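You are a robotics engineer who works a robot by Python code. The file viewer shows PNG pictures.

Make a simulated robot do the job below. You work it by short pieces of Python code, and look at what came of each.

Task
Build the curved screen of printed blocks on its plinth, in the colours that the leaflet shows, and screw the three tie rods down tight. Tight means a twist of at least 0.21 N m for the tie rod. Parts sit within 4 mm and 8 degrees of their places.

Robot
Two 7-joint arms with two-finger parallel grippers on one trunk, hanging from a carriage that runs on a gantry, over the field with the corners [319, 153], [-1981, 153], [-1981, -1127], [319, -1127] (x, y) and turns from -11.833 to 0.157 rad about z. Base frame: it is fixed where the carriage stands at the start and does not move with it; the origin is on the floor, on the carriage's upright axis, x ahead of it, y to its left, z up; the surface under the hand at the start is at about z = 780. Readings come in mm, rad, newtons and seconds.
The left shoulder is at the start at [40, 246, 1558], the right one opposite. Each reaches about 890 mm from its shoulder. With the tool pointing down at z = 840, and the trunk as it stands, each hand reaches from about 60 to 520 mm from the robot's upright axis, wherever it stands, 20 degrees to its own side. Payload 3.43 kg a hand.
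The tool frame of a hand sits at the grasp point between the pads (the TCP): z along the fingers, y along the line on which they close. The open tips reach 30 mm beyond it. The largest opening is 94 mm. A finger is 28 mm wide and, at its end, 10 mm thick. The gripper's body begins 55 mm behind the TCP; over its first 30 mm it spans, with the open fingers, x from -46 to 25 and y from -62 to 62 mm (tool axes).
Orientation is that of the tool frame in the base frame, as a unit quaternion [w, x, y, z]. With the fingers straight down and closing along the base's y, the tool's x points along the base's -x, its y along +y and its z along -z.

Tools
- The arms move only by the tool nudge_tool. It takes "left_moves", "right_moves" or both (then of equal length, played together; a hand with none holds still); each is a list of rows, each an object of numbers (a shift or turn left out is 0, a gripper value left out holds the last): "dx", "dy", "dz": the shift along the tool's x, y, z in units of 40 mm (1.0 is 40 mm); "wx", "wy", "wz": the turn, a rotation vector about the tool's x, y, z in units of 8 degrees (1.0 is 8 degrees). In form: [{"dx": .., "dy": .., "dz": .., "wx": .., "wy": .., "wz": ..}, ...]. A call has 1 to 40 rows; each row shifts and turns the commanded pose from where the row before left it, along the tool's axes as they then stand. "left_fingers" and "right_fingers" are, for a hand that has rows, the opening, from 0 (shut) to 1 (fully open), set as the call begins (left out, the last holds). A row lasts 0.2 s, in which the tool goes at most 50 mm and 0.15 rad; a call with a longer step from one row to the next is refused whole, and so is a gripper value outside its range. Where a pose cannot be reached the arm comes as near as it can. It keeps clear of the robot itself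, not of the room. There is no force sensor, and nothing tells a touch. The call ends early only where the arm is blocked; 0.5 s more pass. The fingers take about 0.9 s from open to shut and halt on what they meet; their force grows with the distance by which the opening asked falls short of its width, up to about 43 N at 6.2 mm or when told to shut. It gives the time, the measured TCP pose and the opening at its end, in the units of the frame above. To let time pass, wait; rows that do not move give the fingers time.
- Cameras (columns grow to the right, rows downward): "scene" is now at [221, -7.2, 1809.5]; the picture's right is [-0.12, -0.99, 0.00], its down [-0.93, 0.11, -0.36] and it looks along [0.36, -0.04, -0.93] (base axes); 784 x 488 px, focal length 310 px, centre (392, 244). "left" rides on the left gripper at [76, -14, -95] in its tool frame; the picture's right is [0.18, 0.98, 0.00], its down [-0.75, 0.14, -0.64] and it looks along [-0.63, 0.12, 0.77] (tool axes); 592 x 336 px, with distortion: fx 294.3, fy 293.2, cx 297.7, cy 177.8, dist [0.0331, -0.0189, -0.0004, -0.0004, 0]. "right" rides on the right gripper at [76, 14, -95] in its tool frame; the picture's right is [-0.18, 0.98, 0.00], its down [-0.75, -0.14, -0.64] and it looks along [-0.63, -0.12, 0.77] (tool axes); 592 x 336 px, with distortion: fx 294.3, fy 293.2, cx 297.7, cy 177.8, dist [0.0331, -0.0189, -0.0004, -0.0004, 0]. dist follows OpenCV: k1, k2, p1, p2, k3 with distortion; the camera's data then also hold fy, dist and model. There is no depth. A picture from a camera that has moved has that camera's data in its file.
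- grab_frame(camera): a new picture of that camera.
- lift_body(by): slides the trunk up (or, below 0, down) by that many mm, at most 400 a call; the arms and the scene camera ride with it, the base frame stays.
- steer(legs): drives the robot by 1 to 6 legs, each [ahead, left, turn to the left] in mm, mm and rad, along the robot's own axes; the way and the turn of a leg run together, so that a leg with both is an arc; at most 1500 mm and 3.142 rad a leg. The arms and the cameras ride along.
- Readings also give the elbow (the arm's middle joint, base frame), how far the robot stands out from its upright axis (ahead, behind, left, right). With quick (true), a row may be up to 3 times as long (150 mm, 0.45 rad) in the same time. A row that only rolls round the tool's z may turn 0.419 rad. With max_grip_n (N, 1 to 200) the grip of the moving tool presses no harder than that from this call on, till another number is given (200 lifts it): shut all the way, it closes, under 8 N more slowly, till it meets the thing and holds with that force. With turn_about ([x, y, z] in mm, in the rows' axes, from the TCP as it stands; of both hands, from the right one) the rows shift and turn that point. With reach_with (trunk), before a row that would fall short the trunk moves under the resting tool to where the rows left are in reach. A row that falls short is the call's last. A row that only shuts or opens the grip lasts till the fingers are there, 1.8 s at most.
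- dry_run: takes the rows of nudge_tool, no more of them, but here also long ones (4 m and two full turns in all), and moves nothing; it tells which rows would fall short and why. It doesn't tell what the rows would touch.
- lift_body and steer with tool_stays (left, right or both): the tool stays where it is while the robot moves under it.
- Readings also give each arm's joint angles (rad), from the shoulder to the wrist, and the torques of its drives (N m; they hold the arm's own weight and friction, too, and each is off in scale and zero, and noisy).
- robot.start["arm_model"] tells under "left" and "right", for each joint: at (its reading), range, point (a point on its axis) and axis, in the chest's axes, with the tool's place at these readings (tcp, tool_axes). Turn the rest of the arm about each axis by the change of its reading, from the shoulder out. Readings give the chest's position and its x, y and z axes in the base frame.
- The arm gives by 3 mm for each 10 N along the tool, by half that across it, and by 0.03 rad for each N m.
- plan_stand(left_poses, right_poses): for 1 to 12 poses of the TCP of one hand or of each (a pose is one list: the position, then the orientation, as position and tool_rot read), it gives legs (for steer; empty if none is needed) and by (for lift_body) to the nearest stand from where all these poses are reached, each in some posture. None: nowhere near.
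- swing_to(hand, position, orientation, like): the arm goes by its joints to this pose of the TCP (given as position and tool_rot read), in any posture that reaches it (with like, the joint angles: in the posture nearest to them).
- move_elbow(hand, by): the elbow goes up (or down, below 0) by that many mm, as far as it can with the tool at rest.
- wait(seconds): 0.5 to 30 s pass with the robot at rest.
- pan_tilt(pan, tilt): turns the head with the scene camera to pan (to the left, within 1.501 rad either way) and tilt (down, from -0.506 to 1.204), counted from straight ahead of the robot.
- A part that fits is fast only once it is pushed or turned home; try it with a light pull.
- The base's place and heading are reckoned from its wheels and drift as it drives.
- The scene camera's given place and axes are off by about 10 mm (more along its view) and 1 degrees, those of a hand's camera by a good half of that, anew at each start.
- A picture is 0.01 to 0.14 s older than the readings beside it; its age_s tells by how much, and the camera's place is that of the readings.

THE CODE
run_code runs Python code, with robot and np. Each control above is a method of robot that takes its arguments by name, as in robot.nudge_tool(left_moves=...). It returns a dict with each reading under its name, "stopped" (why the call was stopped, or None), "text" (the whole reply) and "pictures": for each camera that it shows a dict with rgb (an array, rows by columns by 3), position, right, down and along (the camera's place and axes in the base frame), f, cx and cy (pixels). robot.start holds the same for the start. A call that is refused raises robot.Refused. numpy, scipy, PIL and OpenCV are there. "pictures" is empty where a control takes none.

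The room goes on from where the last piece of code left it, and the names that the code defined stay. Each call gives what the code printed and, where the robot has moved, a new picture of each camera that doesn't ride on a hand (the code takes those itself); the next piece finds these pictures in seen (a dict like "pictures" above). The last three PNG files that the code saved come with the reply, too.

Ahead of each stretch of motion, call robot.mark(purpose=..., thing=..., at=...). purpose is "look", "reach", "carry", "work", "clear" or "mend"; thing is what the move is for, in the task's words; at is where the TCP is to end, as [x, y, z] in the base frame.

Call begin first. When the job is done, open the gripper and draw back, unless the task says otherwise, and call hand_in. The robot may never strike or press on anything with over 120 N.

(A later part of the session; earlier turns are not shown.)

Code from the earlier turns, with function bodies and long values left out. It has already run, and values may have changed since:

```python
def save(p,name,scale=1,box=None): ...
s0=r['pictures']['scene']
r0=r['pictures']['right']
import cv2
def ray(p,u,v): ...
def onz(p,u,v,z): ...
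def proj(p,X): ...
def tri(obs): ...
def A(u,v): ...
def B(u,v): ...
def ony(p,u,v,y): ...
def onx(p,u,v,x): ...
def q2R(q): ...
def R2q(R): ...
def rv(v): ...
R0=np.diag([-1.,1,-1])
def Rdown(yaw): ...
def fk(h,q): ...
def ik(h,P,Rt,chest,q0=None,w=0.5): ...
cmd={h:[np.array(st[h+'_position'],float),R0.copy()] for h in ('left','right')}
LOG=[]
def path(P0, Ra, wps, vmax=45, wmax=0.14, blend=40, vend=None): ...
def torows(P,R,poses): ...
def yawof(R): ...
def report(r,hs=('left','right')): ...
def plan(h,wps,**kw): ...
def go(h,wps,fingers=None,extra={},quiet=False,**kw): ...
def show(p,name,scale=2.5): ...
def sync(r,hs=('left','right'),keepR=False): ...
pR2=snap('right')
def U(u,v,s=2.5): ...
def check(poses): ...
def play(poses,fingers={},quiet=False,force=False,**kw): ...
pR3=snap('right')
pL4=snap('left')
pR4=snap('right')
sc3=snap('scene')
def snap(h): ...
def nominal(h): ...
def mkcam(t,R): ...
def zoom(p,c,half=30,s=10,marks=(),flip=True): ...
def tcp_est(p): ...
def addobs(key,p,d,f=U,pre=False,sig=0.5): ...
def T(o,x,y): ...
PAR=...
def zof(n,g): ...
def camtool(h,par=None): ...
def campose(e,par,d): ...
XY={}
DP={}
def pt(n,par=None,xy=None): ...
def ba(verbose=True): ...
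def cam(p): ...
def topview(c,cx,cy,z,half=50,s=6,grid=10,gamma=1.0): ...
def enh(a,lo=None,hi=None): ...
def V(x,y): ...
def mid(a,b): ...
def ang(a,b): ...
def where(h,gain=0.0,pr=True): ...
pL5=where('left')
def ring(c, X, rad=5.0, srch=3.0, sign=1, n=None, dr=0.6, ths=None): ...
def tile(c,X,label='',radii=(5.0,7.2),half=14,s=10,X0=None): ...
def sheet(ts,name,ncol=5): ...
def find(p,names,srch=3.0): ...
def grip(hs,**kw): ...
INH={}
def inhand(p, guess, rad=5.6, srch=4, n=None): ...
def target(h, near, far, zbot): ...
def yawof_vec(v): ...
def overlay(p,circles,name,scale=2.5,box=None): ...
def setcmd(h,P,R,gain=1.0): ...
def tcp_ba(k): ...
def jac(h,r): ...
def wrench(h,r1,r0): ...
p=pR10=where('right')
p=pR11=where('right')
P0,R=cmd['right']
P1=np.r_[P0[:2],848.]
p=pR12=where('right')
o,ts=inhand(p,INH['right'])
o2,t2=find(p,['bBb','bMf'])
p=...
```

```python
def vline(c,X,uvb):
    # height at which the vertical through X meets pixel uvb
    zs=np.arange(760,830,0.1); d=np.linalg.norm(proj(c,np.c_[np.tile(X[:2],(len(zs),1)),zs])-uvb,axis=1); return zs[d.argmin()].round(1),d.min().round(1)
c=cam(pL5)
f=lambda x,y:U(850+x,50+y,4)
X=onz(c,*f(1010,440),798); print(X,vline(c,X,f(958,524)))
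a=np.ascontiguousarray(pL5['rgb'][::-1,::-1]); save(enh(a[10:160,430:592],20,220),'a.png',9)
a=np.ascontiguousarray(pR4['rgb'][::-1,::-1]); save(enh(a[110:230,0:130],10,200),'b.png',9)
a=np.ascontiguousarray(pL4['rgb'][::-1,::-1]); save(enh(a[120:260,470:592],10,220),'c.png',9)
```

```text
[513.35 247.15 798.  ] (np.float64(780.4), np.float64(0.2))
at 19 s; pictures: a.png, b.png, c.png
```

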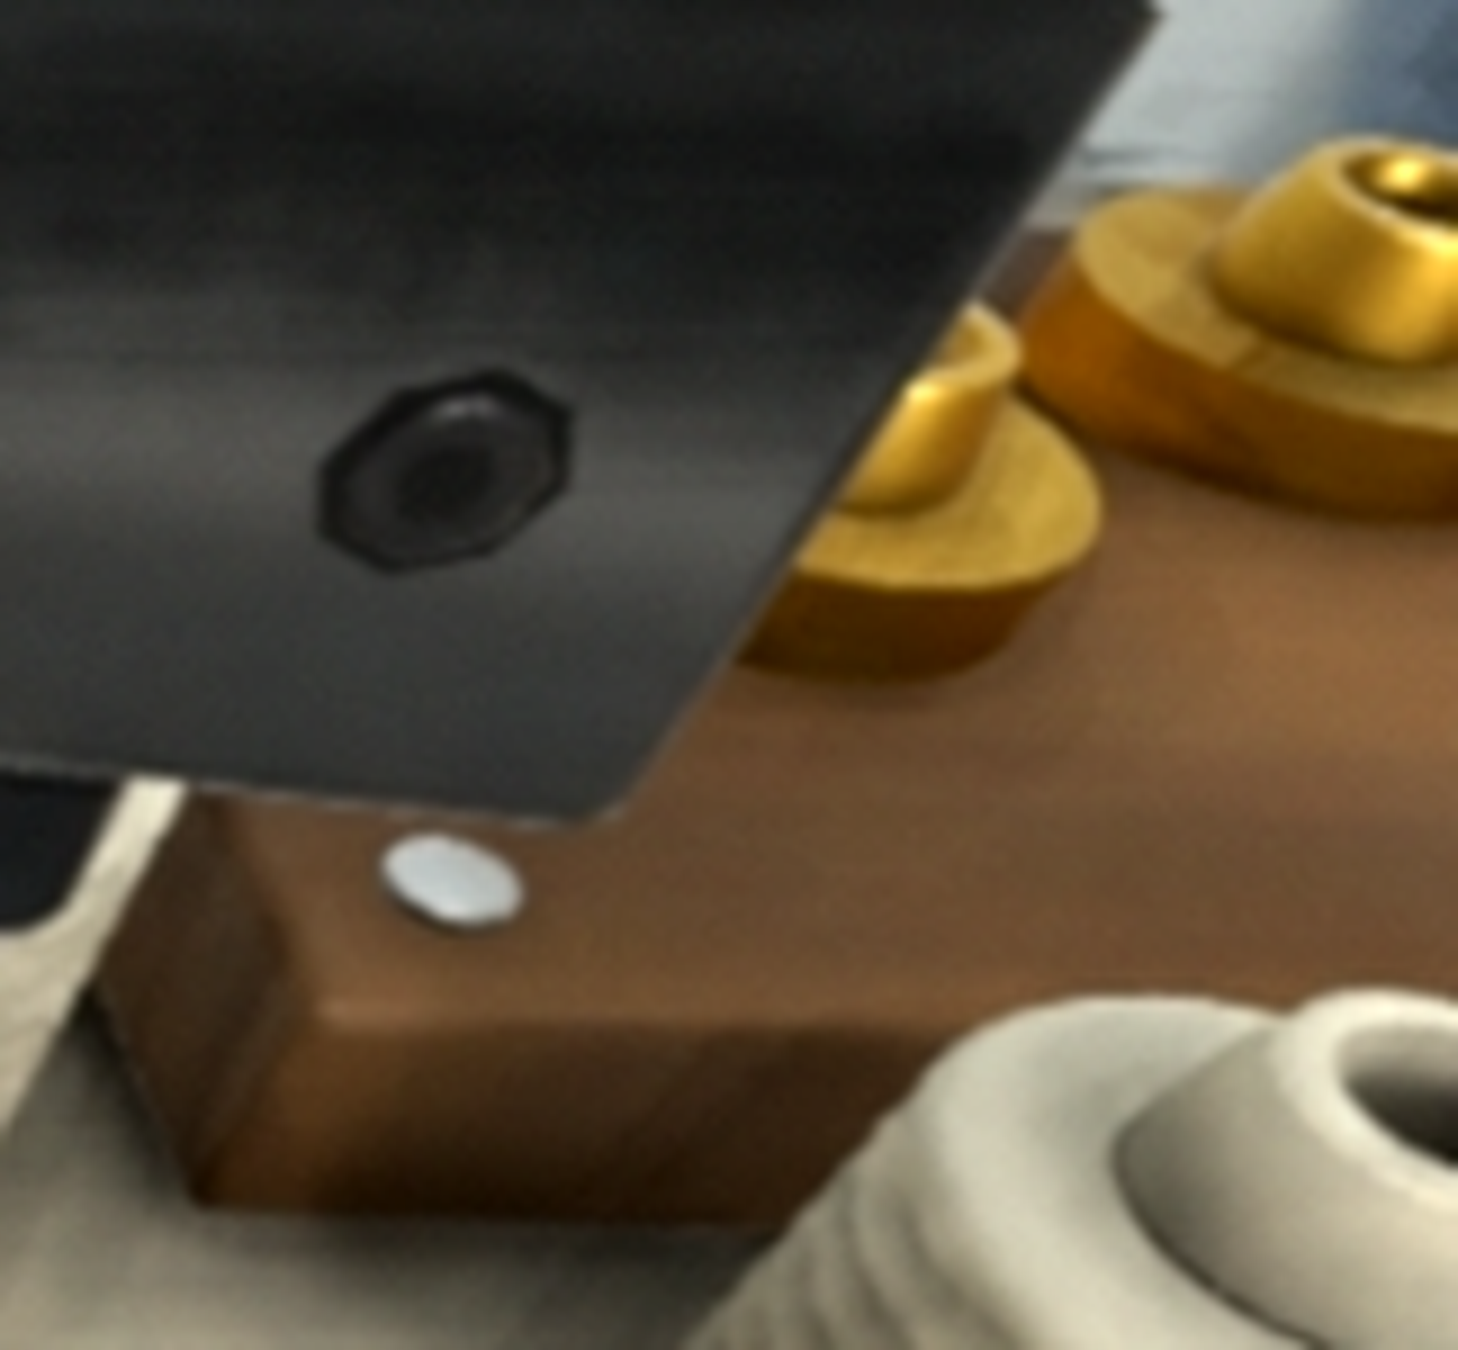

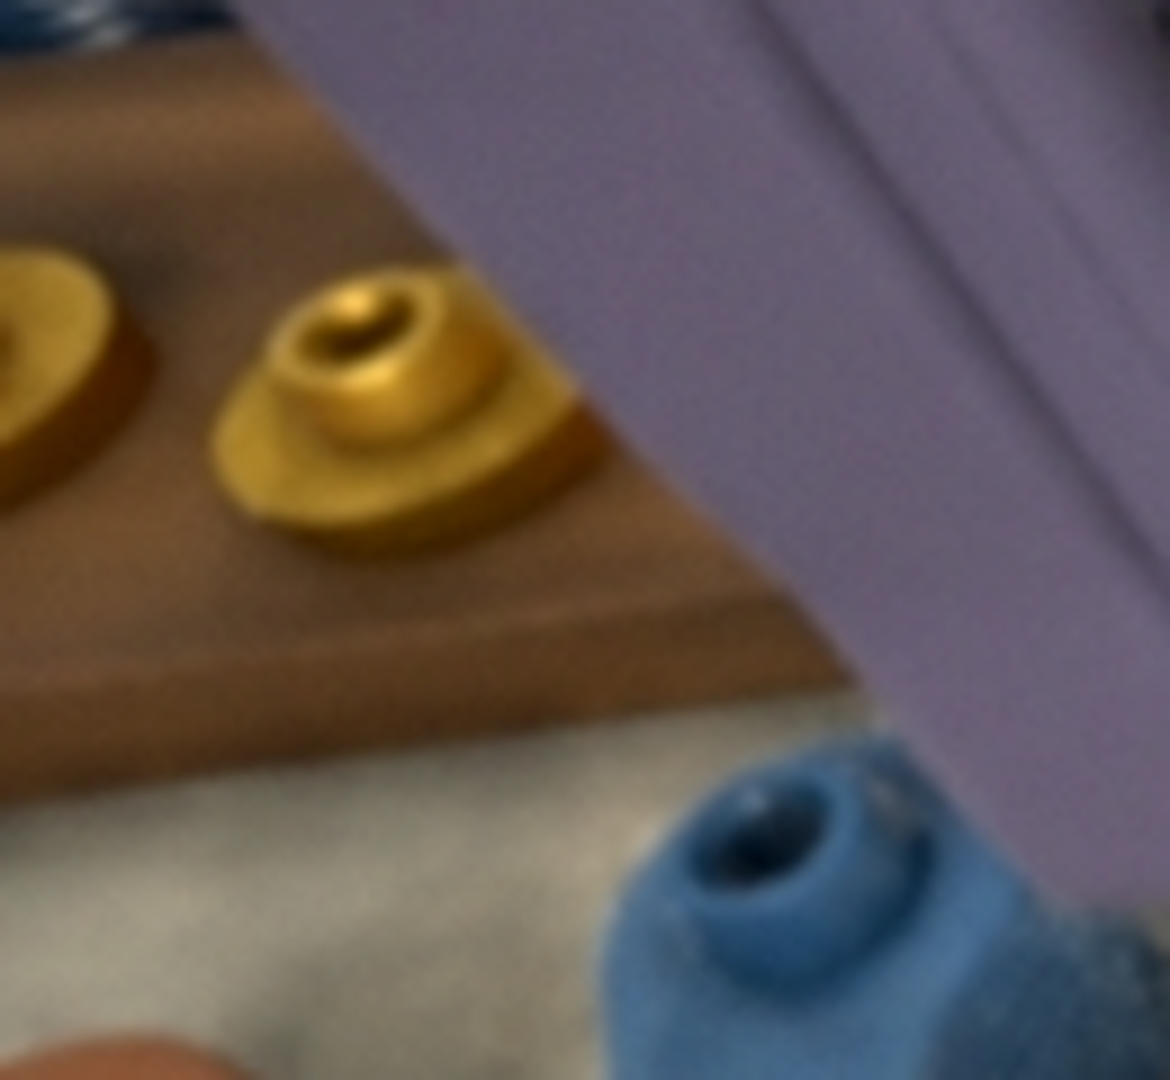

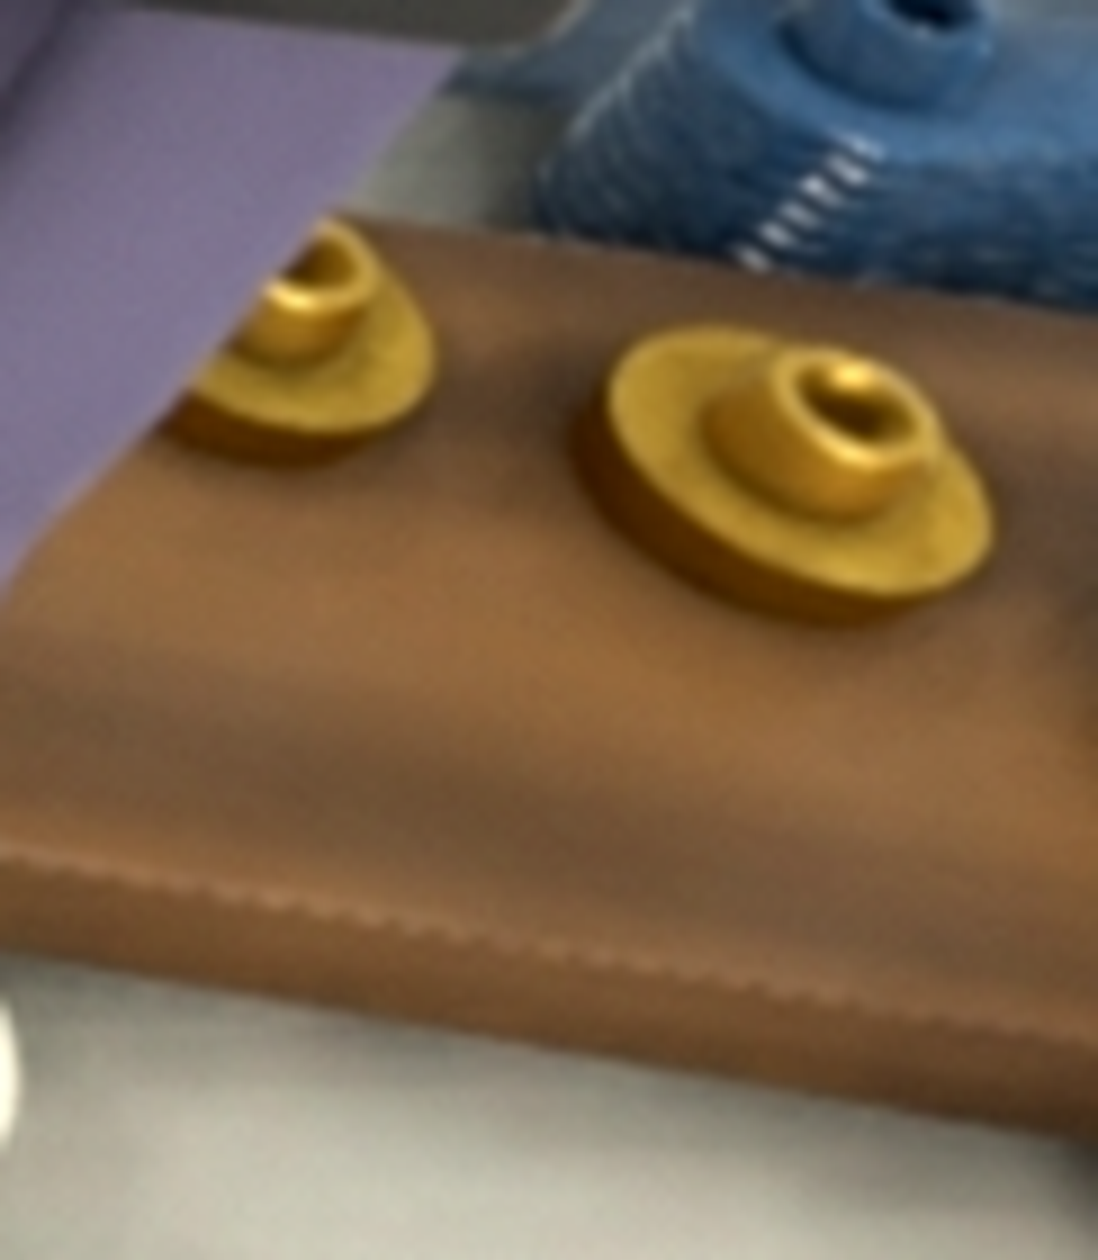

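```python
P0,R=cmd['right']; P1=np.array([552.8,-28.8,848.5])
robot.mark(purpose='work',thing='press terracotta block home',at=[552.4,-29,846.5])
r=play({'right':[(P1,R)]},{'right':0})
r0_=r
if r['right_width']>27: r=grip(['right']); r0_=r
p=pR13=where('right'); print(inhand(p,INH['right'])[0])
r=play({'right':[(P1+[0,0,-5],R),(P1+[0,0,-10],R),(P1+[0,0,-15],R)]})
print(wrench('right',r,LOG[-8][0]),wrench('right',r,r0_))
p=pR14=where('right')
o,ts=inhand(p,INH['right']); print(o); o2,t2=find(p,['bBb','bMf','yf'])
addobs('pR14',pR14,o2,f=None,sig=0.7); sx=ba(False); print(tcp_ba('pR14')[0])
c=cam(p)
for n in ('s5','s6'):
    X,sc=ring(c,np.r_[XY[n],849],5.6,4); print(n,X,X[:2]-XY[n])
overlay(pR14,[(np.r_[XY['s5'],805.5],18.3,(0,255,0))],'c.png',4,(700,250,1900,1344))
```

```text
right pos [553.5 -29.9 850. ] d [ 0.7 -1.1  1.5] drot(deg) [ 0.03 -0.16 -0.16] yaw -66.5 w 25.2 elb [243.2, -190.1, 1115.7] q [0.07, -0.12, -0.555, 1.323, 0.487, -1.429, 1.244]
 t 20.0 chest [154.0, 0.4, 1446.8] stopped None
right est [553.18 -29.3  849.13] d [ 0.38 -0.5   0.63] drot [ 0.   -0.13 -0.14] w 25.2
[[ 26.7   -1.1   -1.53]
 [-27.7   -0.1   -1.53]]
right pos [553.6 -29.7 849.9] d [ 0.8 -0.9 16.4] drot(deg) [-0.13 -0.19 -0.16] yaw -66.5 w 25.2 elb [243.9, -187.7, 1114.9] q [0.073, -0.122, -0.559, 1.316, 0.49, -1.426, 1.243]
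 t 21.0 chest [153.8, -0.3, 1447.3] stopped None
(array([ 13.46,   6.56, -43.58]), array([ 0.81, 14.93, 43.58]), array([-0.06,  0.41,  0.01])) (array([ 18.1 ,   8.17, -47.28]), array([ 0.46, 19.82, 47.29]), array([0.73, 0.91, 0.05]))
right est [553.21 -29.12 849.01] d [ 0.41 -0.32 15.51] drot [-0.14 -0.17 -0.08] w 25.2
[[ 26.6   -1.    -1.53]
 [-27.8   -0.1   -1.53]]
[553.13 -29.23 848.93]
s5 [541.55  -6.01 849.  ] [ 0.6 -1.6]
s6 [564.51 -56.55 849.  ] [ 1.8 -2.8]
at 21 s; pictures: scene, c.png
```

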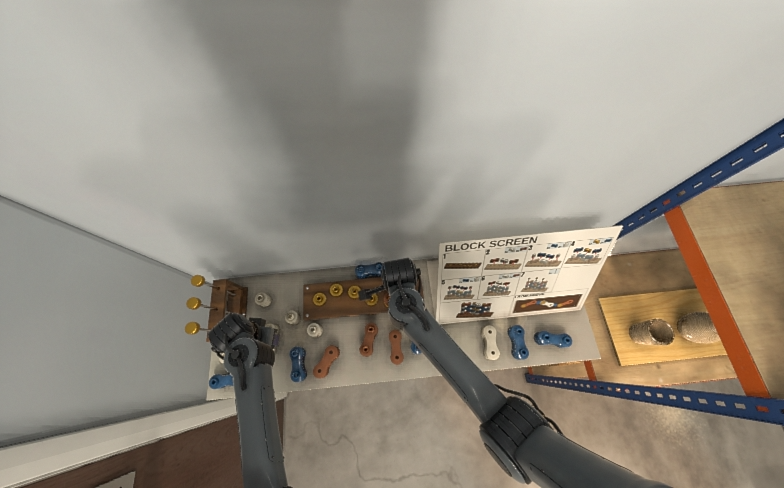

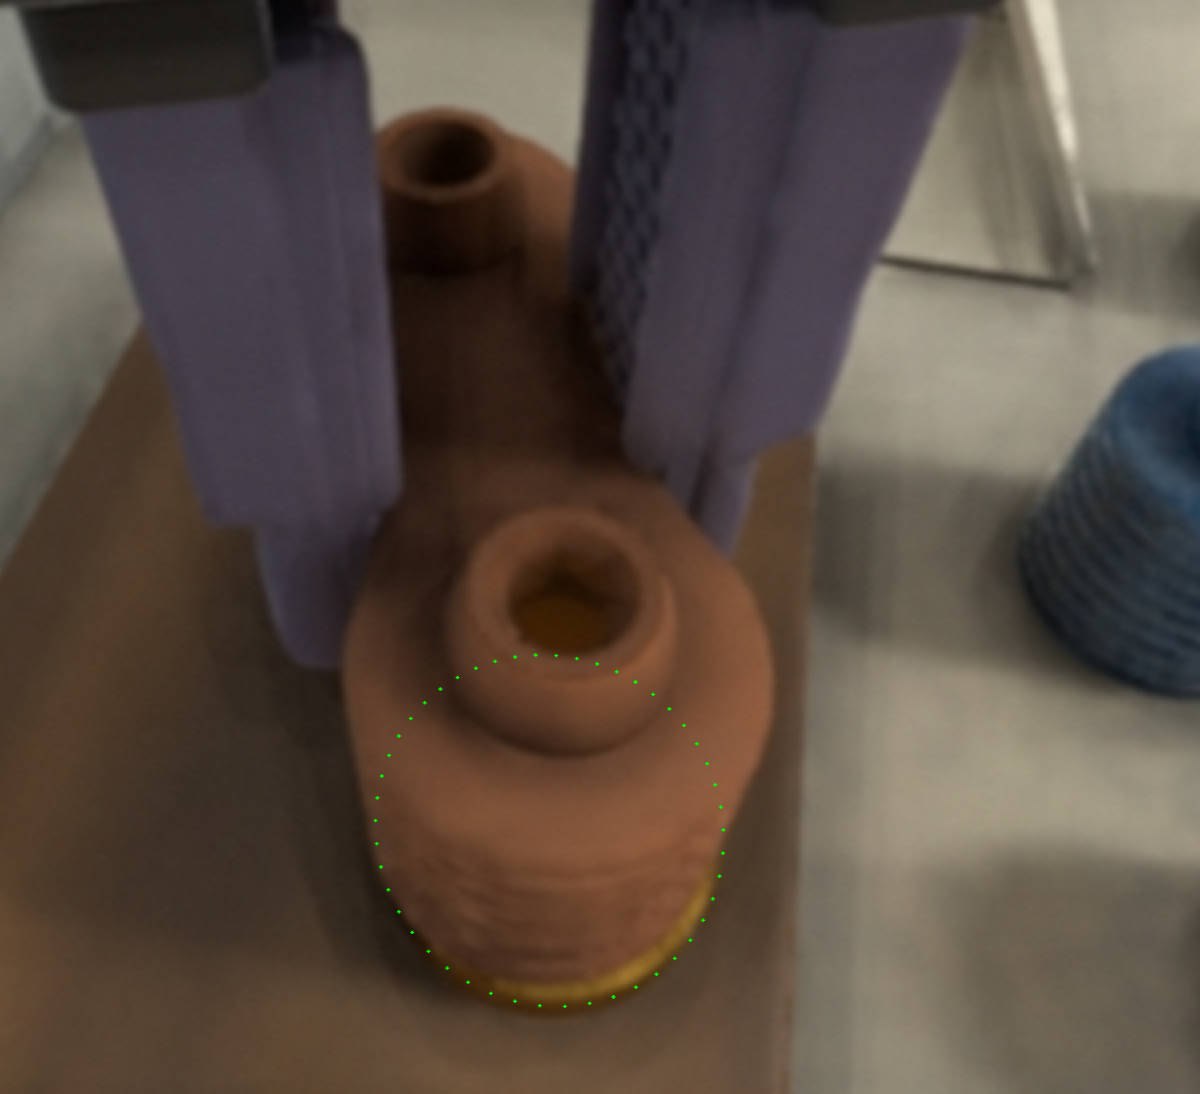

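```python
P0,R=cmd['right']; P1=np.r_[P0[:2],848.5]
robot.mark(purpose='clear',thing='terracotta block',at=[553,-29,895])
r=play({'right':[(P1+[0,0,-4],R),(P1,R),(P1,R)]},quiet=True)
r=play({'right':[(P1,R)]},{'right':44},quiet=True,force=True)
def Rp(yaw,pitch): return rv([0,0,np.radians(yaw)])@rv([0,-np.radians(pitch),0])@R0
yB=ang('bBa','bBb')-90; RB=Rp(yB,20); cB=mid('bBa','bBb'); print(cB,yB)
gB=np.r_[cB,793]+rv([0,0,np.radians(yB)])@np.array([3.5,0,0])-30*RB[:,2]; print(gB)
robot.mark(purpose='reach',thing='blue block behind the plinth',at=gB.tolist())
r=go('right',[(P1+[0,0,55],None),(gB-80*RB[:,2],RB),(gB-45*RB[:,2],None)],fingers=94,blend=[20,20],vmax=35)
p=pR15=where('right'); show(p,'a.png',2)
o,ts=find(p,['bBa','bBb']); sheet(ts,'b.png')
```

```text
[639.54  46.14] 2.4537269168093445
[632.78  45.85 821.19]
right pos [617.3  44.3 865.1] d [-0.1  -0.89  1.62] drot(deg) [ 0.13  0.08 -0.57] yaw 1.8 w 94.2 elb [315.5, -217.1, 1130.7] q [0.309, -0.007, -0.925, 1.21, 0.07, -1.182, 0.831]
 t 25.9 chest [155.1, 0.8, 1446.9] stopped None
right est [618.13  44.85 865.22] d [ 0.73 -0.34  1.75] drot [ 0.17  0.1  -0.5 ] w 94.2
at 26 s; pictures: scene, a.png, b.png
```

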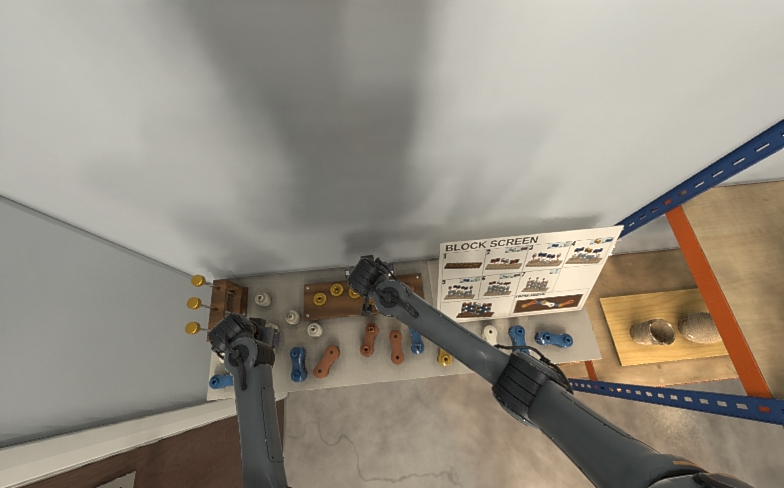

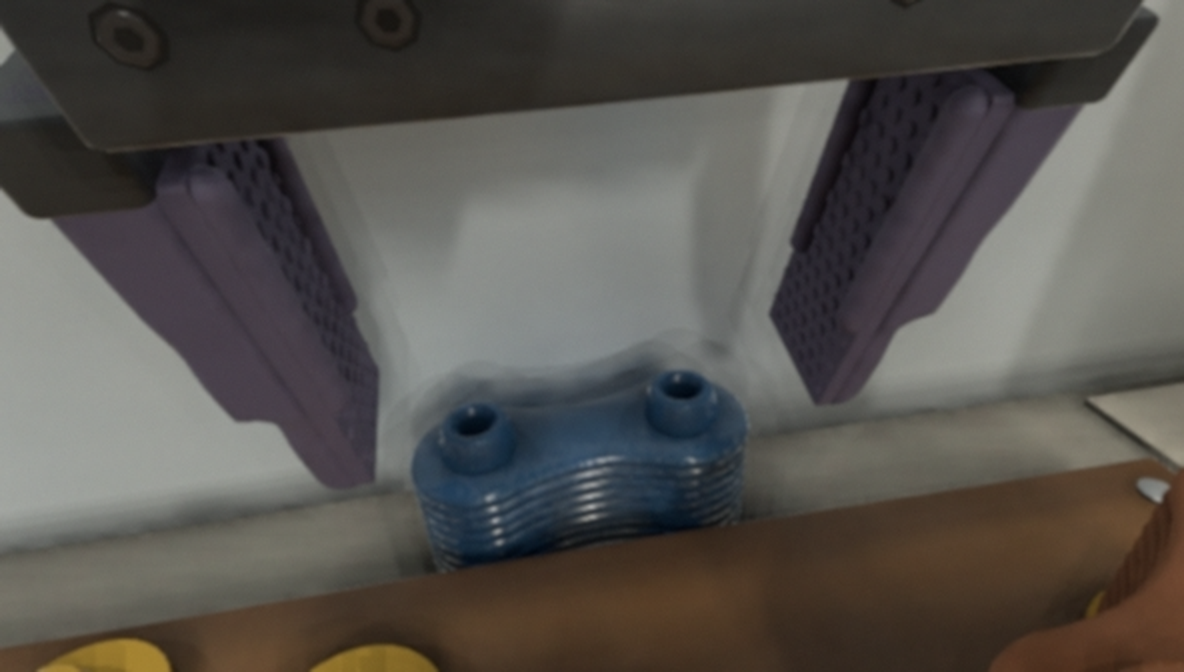

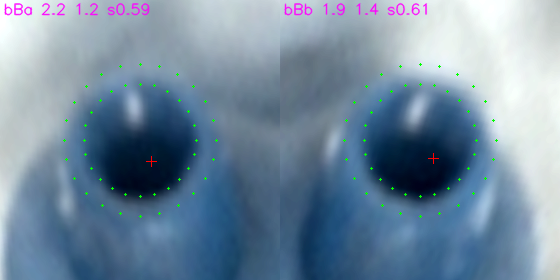

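```python
o['kBR']=U(1152,490,2)
addobs('pR15',pR15,o,f=None,sig=0.6); sx=ba(False); print(PAR['right'],PAR['g'],DP['pR15'])
Pe,Re=tcp_ba('pR15'); c=cam(pR15)
Xs=np.array([onz(c,*o[n],PAR['g'][0]) for n in ('bBa','bBb')]); print(Xs,(Xs-Pe)@Re, np.linalg.norm(Xs[0]-Xs[1]))
print('wall', onz(c,*U(200,510,2),780),onz(c,*U(900,415,2),780))
setcmd('right',Pe,Re,0.8)
cB=Xs.mean(0)[:2]; yB=yawof_vec(Xs[0]-Xs[1])-90; RB=Rp(yB,20)
gB=np.r_[cB,793]+rv([0,0,np.radians(yB)])@np.array([3.0,0,0])-30*RB[:,2]; print(gB,yB)
r=play({'right':[(gB-d*RB[:,2],RB) for d in (40,30,20,10,3,0)]})
p=pR16=where('right'); show(p,'a.png',2)
o,ts=find(p,['bBa','bBb']); sheet(ts,'b.png')
```

```text
[-5.94  1.27 11.56  5.6   3.65  5.31] [824.82 815.71 815.62 799.53  53.98  13.52  28.27  32.  ] [-0.86 -0.97 -0.09 -0.34  0.16 -0.07]
[[638.86  73.31 824.82]
 [640.89  19.6  824.82]] [[ -7.48  28.58  45.67]
 [ -7.72 -25.18  45.6 ]] 53.75742774673671
wall [668.94 165.4  780.  ] [663.5 -65.1 780. ]
[632.62  46.18 821.19] 2.1639604966944432
right pos [632.9  46.  821.5] d [ 0.28 -0.18  0.31] drot(deg) [-0.28 -0.06  0.11] yaw 2.4 w 94.2 elb [331.5, -192.1, 1139.8] q [0.365, -0.084, -0.923, 0.953, 0.068, -1.021, 0.831]
 t 27.3 chest [155.1, 0.8, 1446.9] stopped None
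right est [632.87  45.92 821.62] d [ 0.25 -0.26  0.43] drot [-0.28 -0.14  0.13] w 94.2
at 27 s; pictures: scene, a.png, b.png
```

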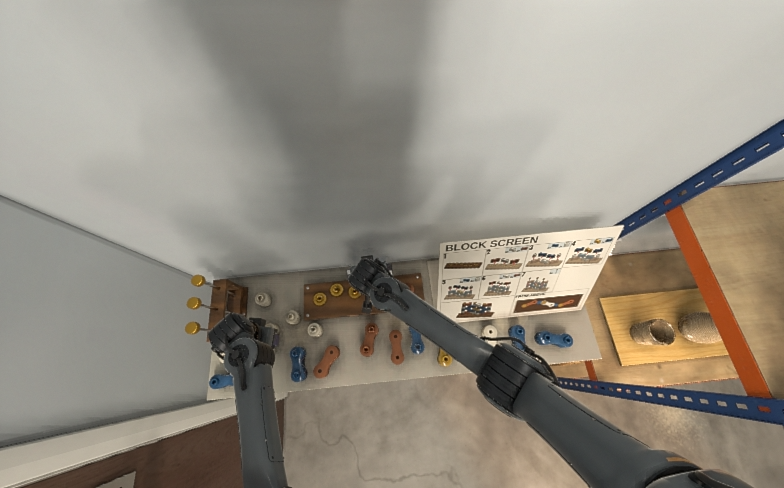

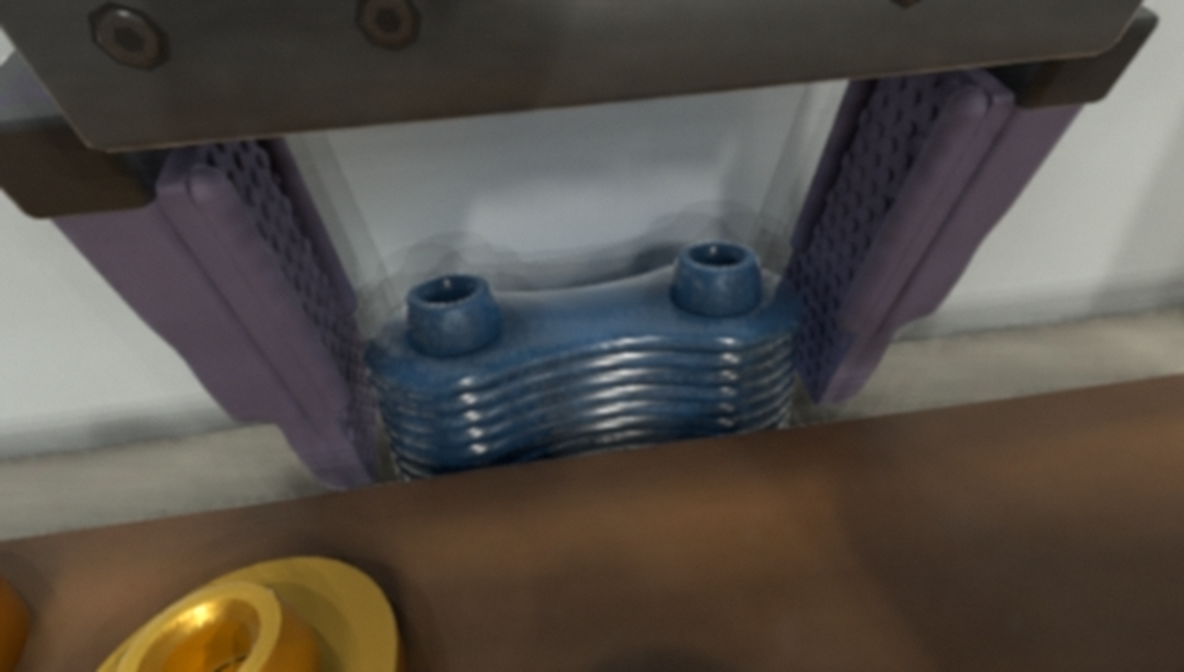

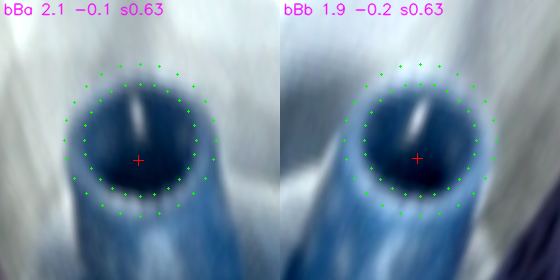

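```python
addobs('pR16',pR16,o,f=None,sig=0.6); sx=ba(False); print(PAR['right'],PAR['g'],DP['pR16'])
r=grip(['right'])
p=pR17=where('right'); show(p,'a.png',2)
Pe,Re=tcp_ba('pR16'); nB=Re.T@np.array([0,0,-1.])
g0=np.array([Re.T@(pt(n)-Pe) for n in ('bBa','bBb')]); print(g0)
oa,_=inhand(pR16,g0,n=nB); ob,ts=inhand(pR17,g0,n=nB); print(oa,ob)
INH['right']=g0+(ob-oa); print(INH['right'])
sheet(ts,'b.png')
```

```text
[-5.87  1.31 10.46  5.56  3.44  5.54] [825.92 816.81 816.72 800.65  53.97  13.53  27.23  32.  ] [-0.54  0.06 -0.31 -0.04 -0.    0.  ]
right pos [633.8  46.  821.9] d [ 1.18 -0.18  0.71] drot(deg) [-0.28 -0.17  0.11] yaw 2.4 w 89.2 elb [333.3, -191.5, 1142.6] q [0.363, -0.082, -0.923, 0.956, 0.068, -1.021, 0.829]
 t 28.6 chest [155.1, 0.8, 1446.9] stopped None
right est [633.64  46.12 821.82] d [ 1.01 -0.06  0.63] drot [-0.26 -0.18  0.19] w 89.2
[[ -8.66  27.05  -1.88]
 [ -8.56 -26.94  -1.63]]
[[ -8.95  26.95  -1.77]
 [ -8.56 -26.74  -1.63]] [[ -8.38  26.75  -1.98]
 [ -8.09 -26.94  -1.8 ]]
[[ -8.1   26.85  -2.08]
 [ -8.09 -27.14  -1.8 ]]
at 29 s; pictures: scene, a.png, b.png
```

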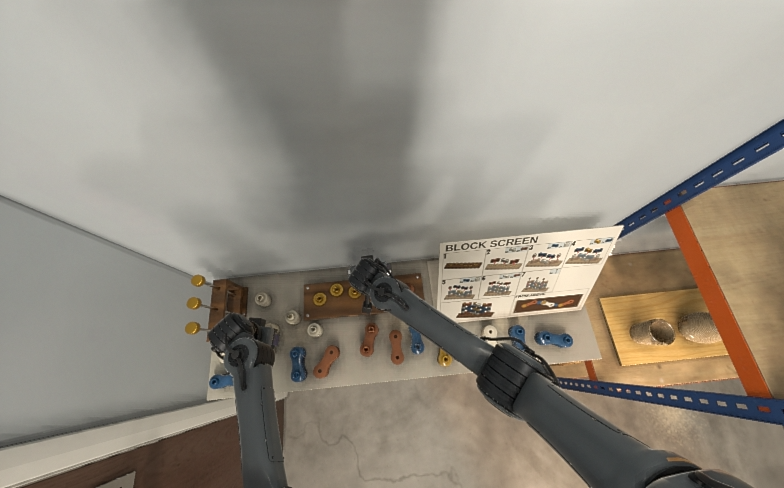

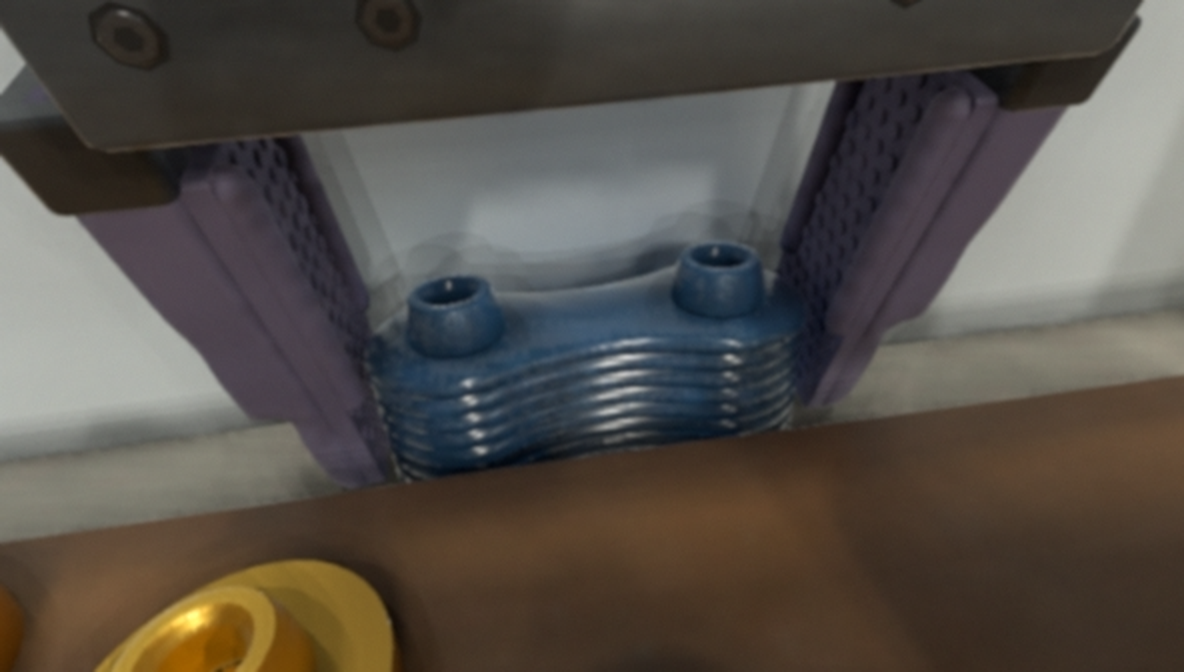

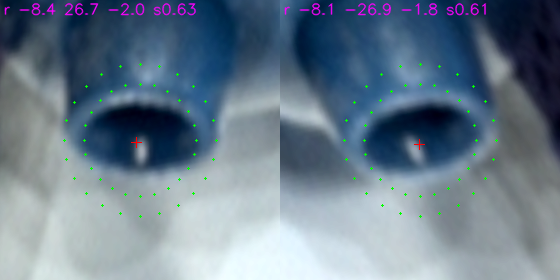

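```python
INH_n={'right':nB}
where('right',0.7,pr=False); where('left',0.7,pr=False)
c0=cmd['right'][0]; cl=cmd['left'][0]
robot.mark(purpose='carry',thing='white block to studs 3 and 4; blue block held ready',at=[485,155,884])
pr=plan('right',[(c0+[-6,0,50],None),(c0+[-35,-5,95],None),((440,-150,905),Rp(-5,20))],blend=[20,30],vmax=42)
pl=plan('left',[(cl+[0,0,70],None),((485,155,884),Rdown(-5))],blend=22,vmax=36)
print(len(pr),len(pl))
r=play({'right':pr,'left':pl})
pL7=where('left'); pR18=where('right'); show(pL7,'a.png',2.5); show(pR18,'b.png',2)
```

```text
10 9
right pos [ 437.5 -151.5  905.4] d [-2.5 -1.5  0.4] drot(deg) [-0.28 -0.16 -0.05] yaw -5.0 w 89.2 elb [177.7, -438.1, 1166.2] q [-0.117, 0.679, -0.986, 2.047, 0.271, -1.267, 0.955]
left pos [484.8 154.1 882.3] d [-0.2 -0.9 -1.7] drot(deg) [ 0.23 -0.01 -0.5 ] yaw -5.5 w 25.1 elb [156.6, 263.2, 1109.4] q [-0.197, 0.087, -0.45, 1.77, 0.667, -1.552, -0.307]
 t 31.1 chest [155.1, 0.8, 1447.0] stopped None
left est [484.75 154.96 882.51] d [-0.25 -0.04 -1.49] drot [ 0.18 -0.03 -0.43] w 25.1
right est [ 437.36 -150.92  905.06] d [-2.64 -0.92  0.06] drot [-0.19 -0.12 -0.05] w 89.2
at 31 s; pictures: scene, a.png, b.png
```

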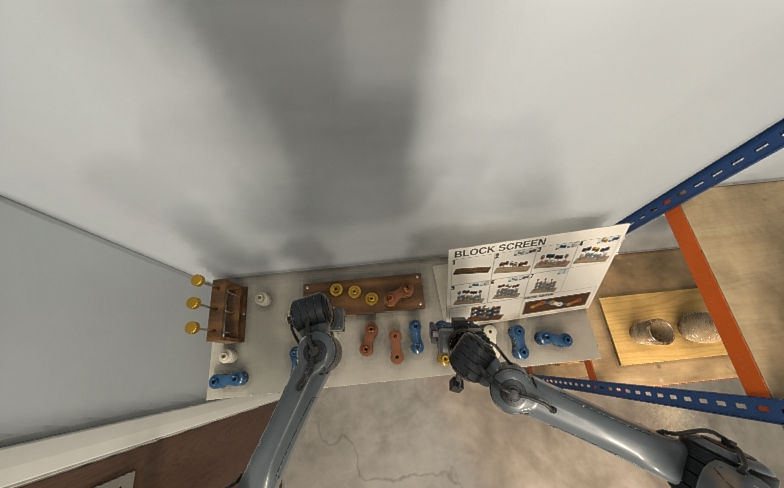

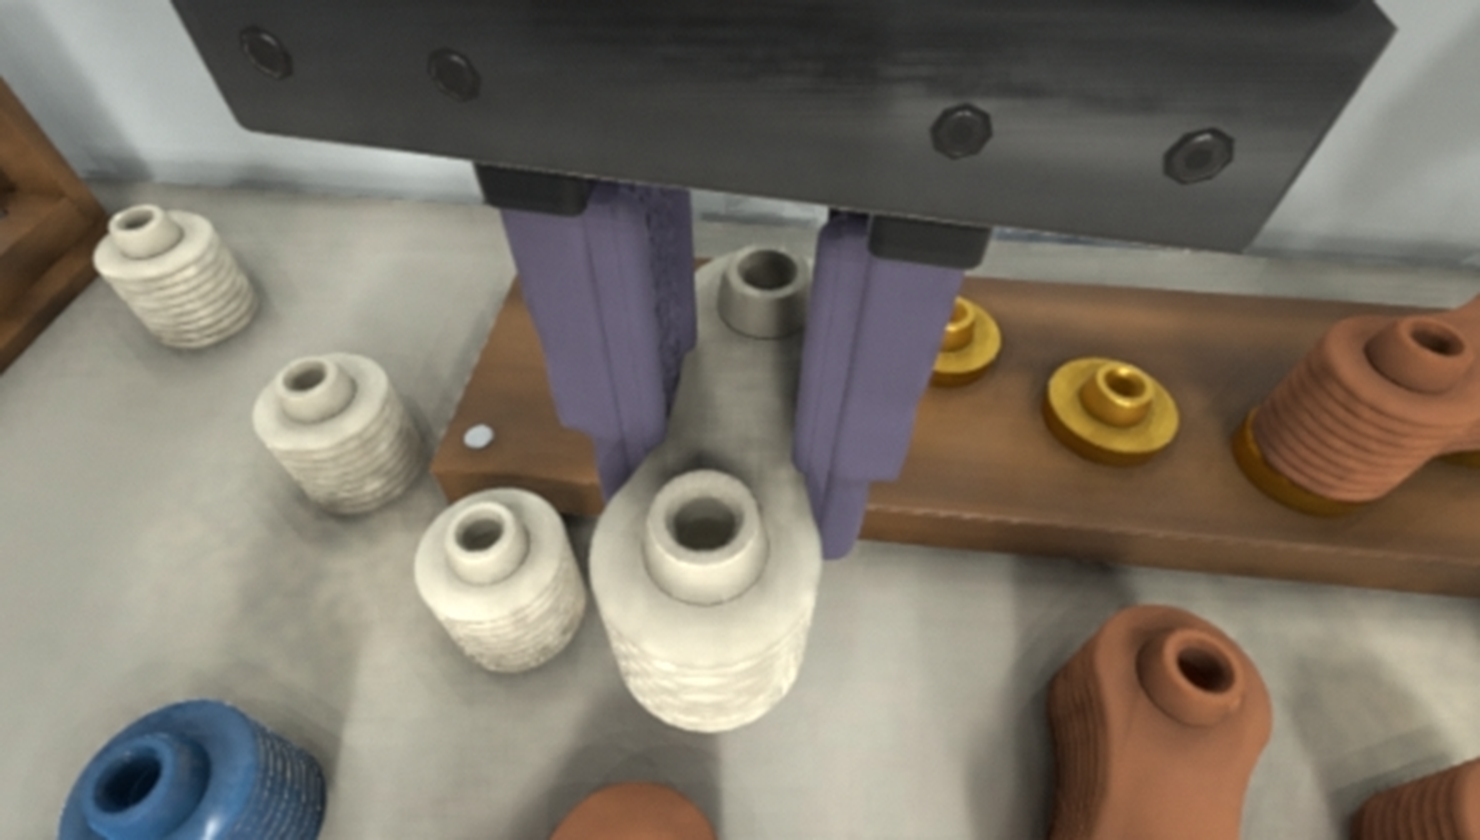

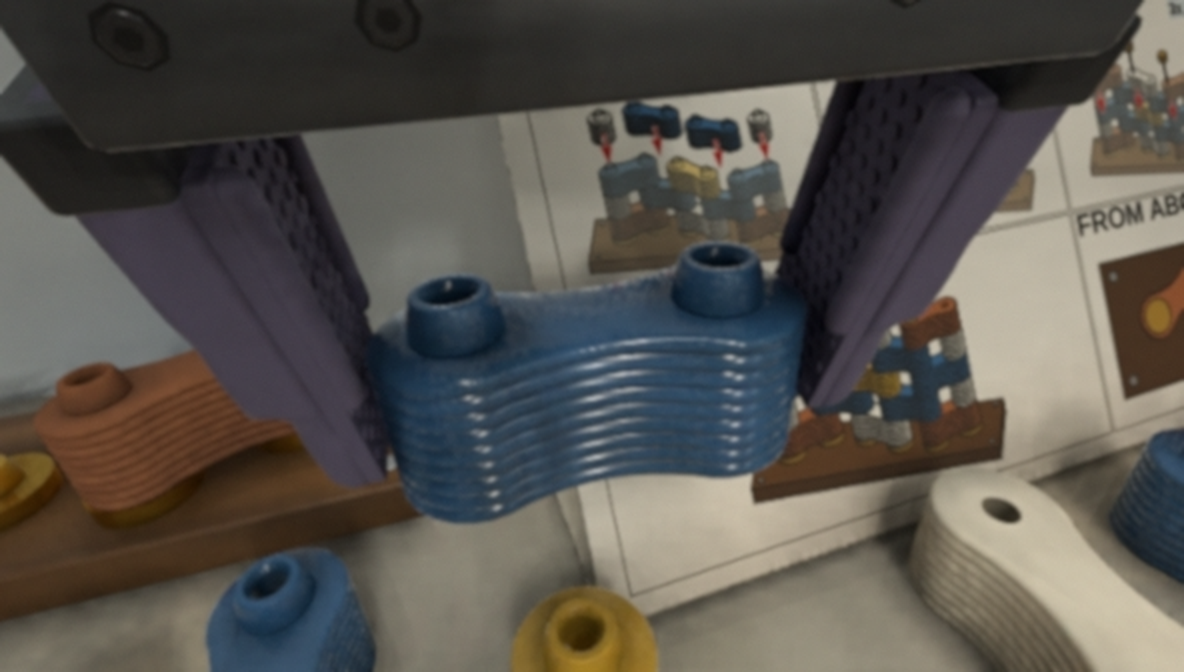

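```python
sc4=snap('scene')
save(np.vstack([cv2.resize(p['rgb'][210:345,420:640],None,fx=6,fy=6,interpolation=cv2.INTER_CUBIC) for p in (sc3,sc4)]),'a.png')
f3=lambda u,v:(180+(u+.5)/3.5-.5,215+(v+.5)/3.5-.5)
print('TL',tri([(cam(sc3),*f3(909,99)),(cam(r0),785/2.5,645/2.5),(cam(s0),420+42/8,180+200/8)]))
print('BL',tri([(cam(sc3),*f3(898,381)),(cam(pR3),*U(526,646)),(cam(pR2),*U(521,720))]))
print('BR',tri([(cam(sc3),*f3(1404,333)),(cam(pR3),*U(1309,510)),(cam(pR4),*U(1462,376))]))
a=np.ascontiguousarray(pL7['rgb'][::-1,::-1]); save(enh(a[110:230,400:592],10,220),'b.png',7)
```

```text
TL (array([ 615.68, -127.32, 1045.5 ]), [array([ 0.3, -0. ]), array([ 1.4, -0.4]), array([ 0. , -0.1])])
BL (array([ 466.58, -128.39,  781.08]), [array([-0.2,  0.3]), array([-0.1,  0.1]), array([-0.4,  0.8])])
BR (array([ 463.99, -547.88,  784.89]), [array([-0.1, -0.1]), array([-0.2,  0.1]), array([-0.3, -0.3])])
at 31 s; pictures: a.png, b.png
```

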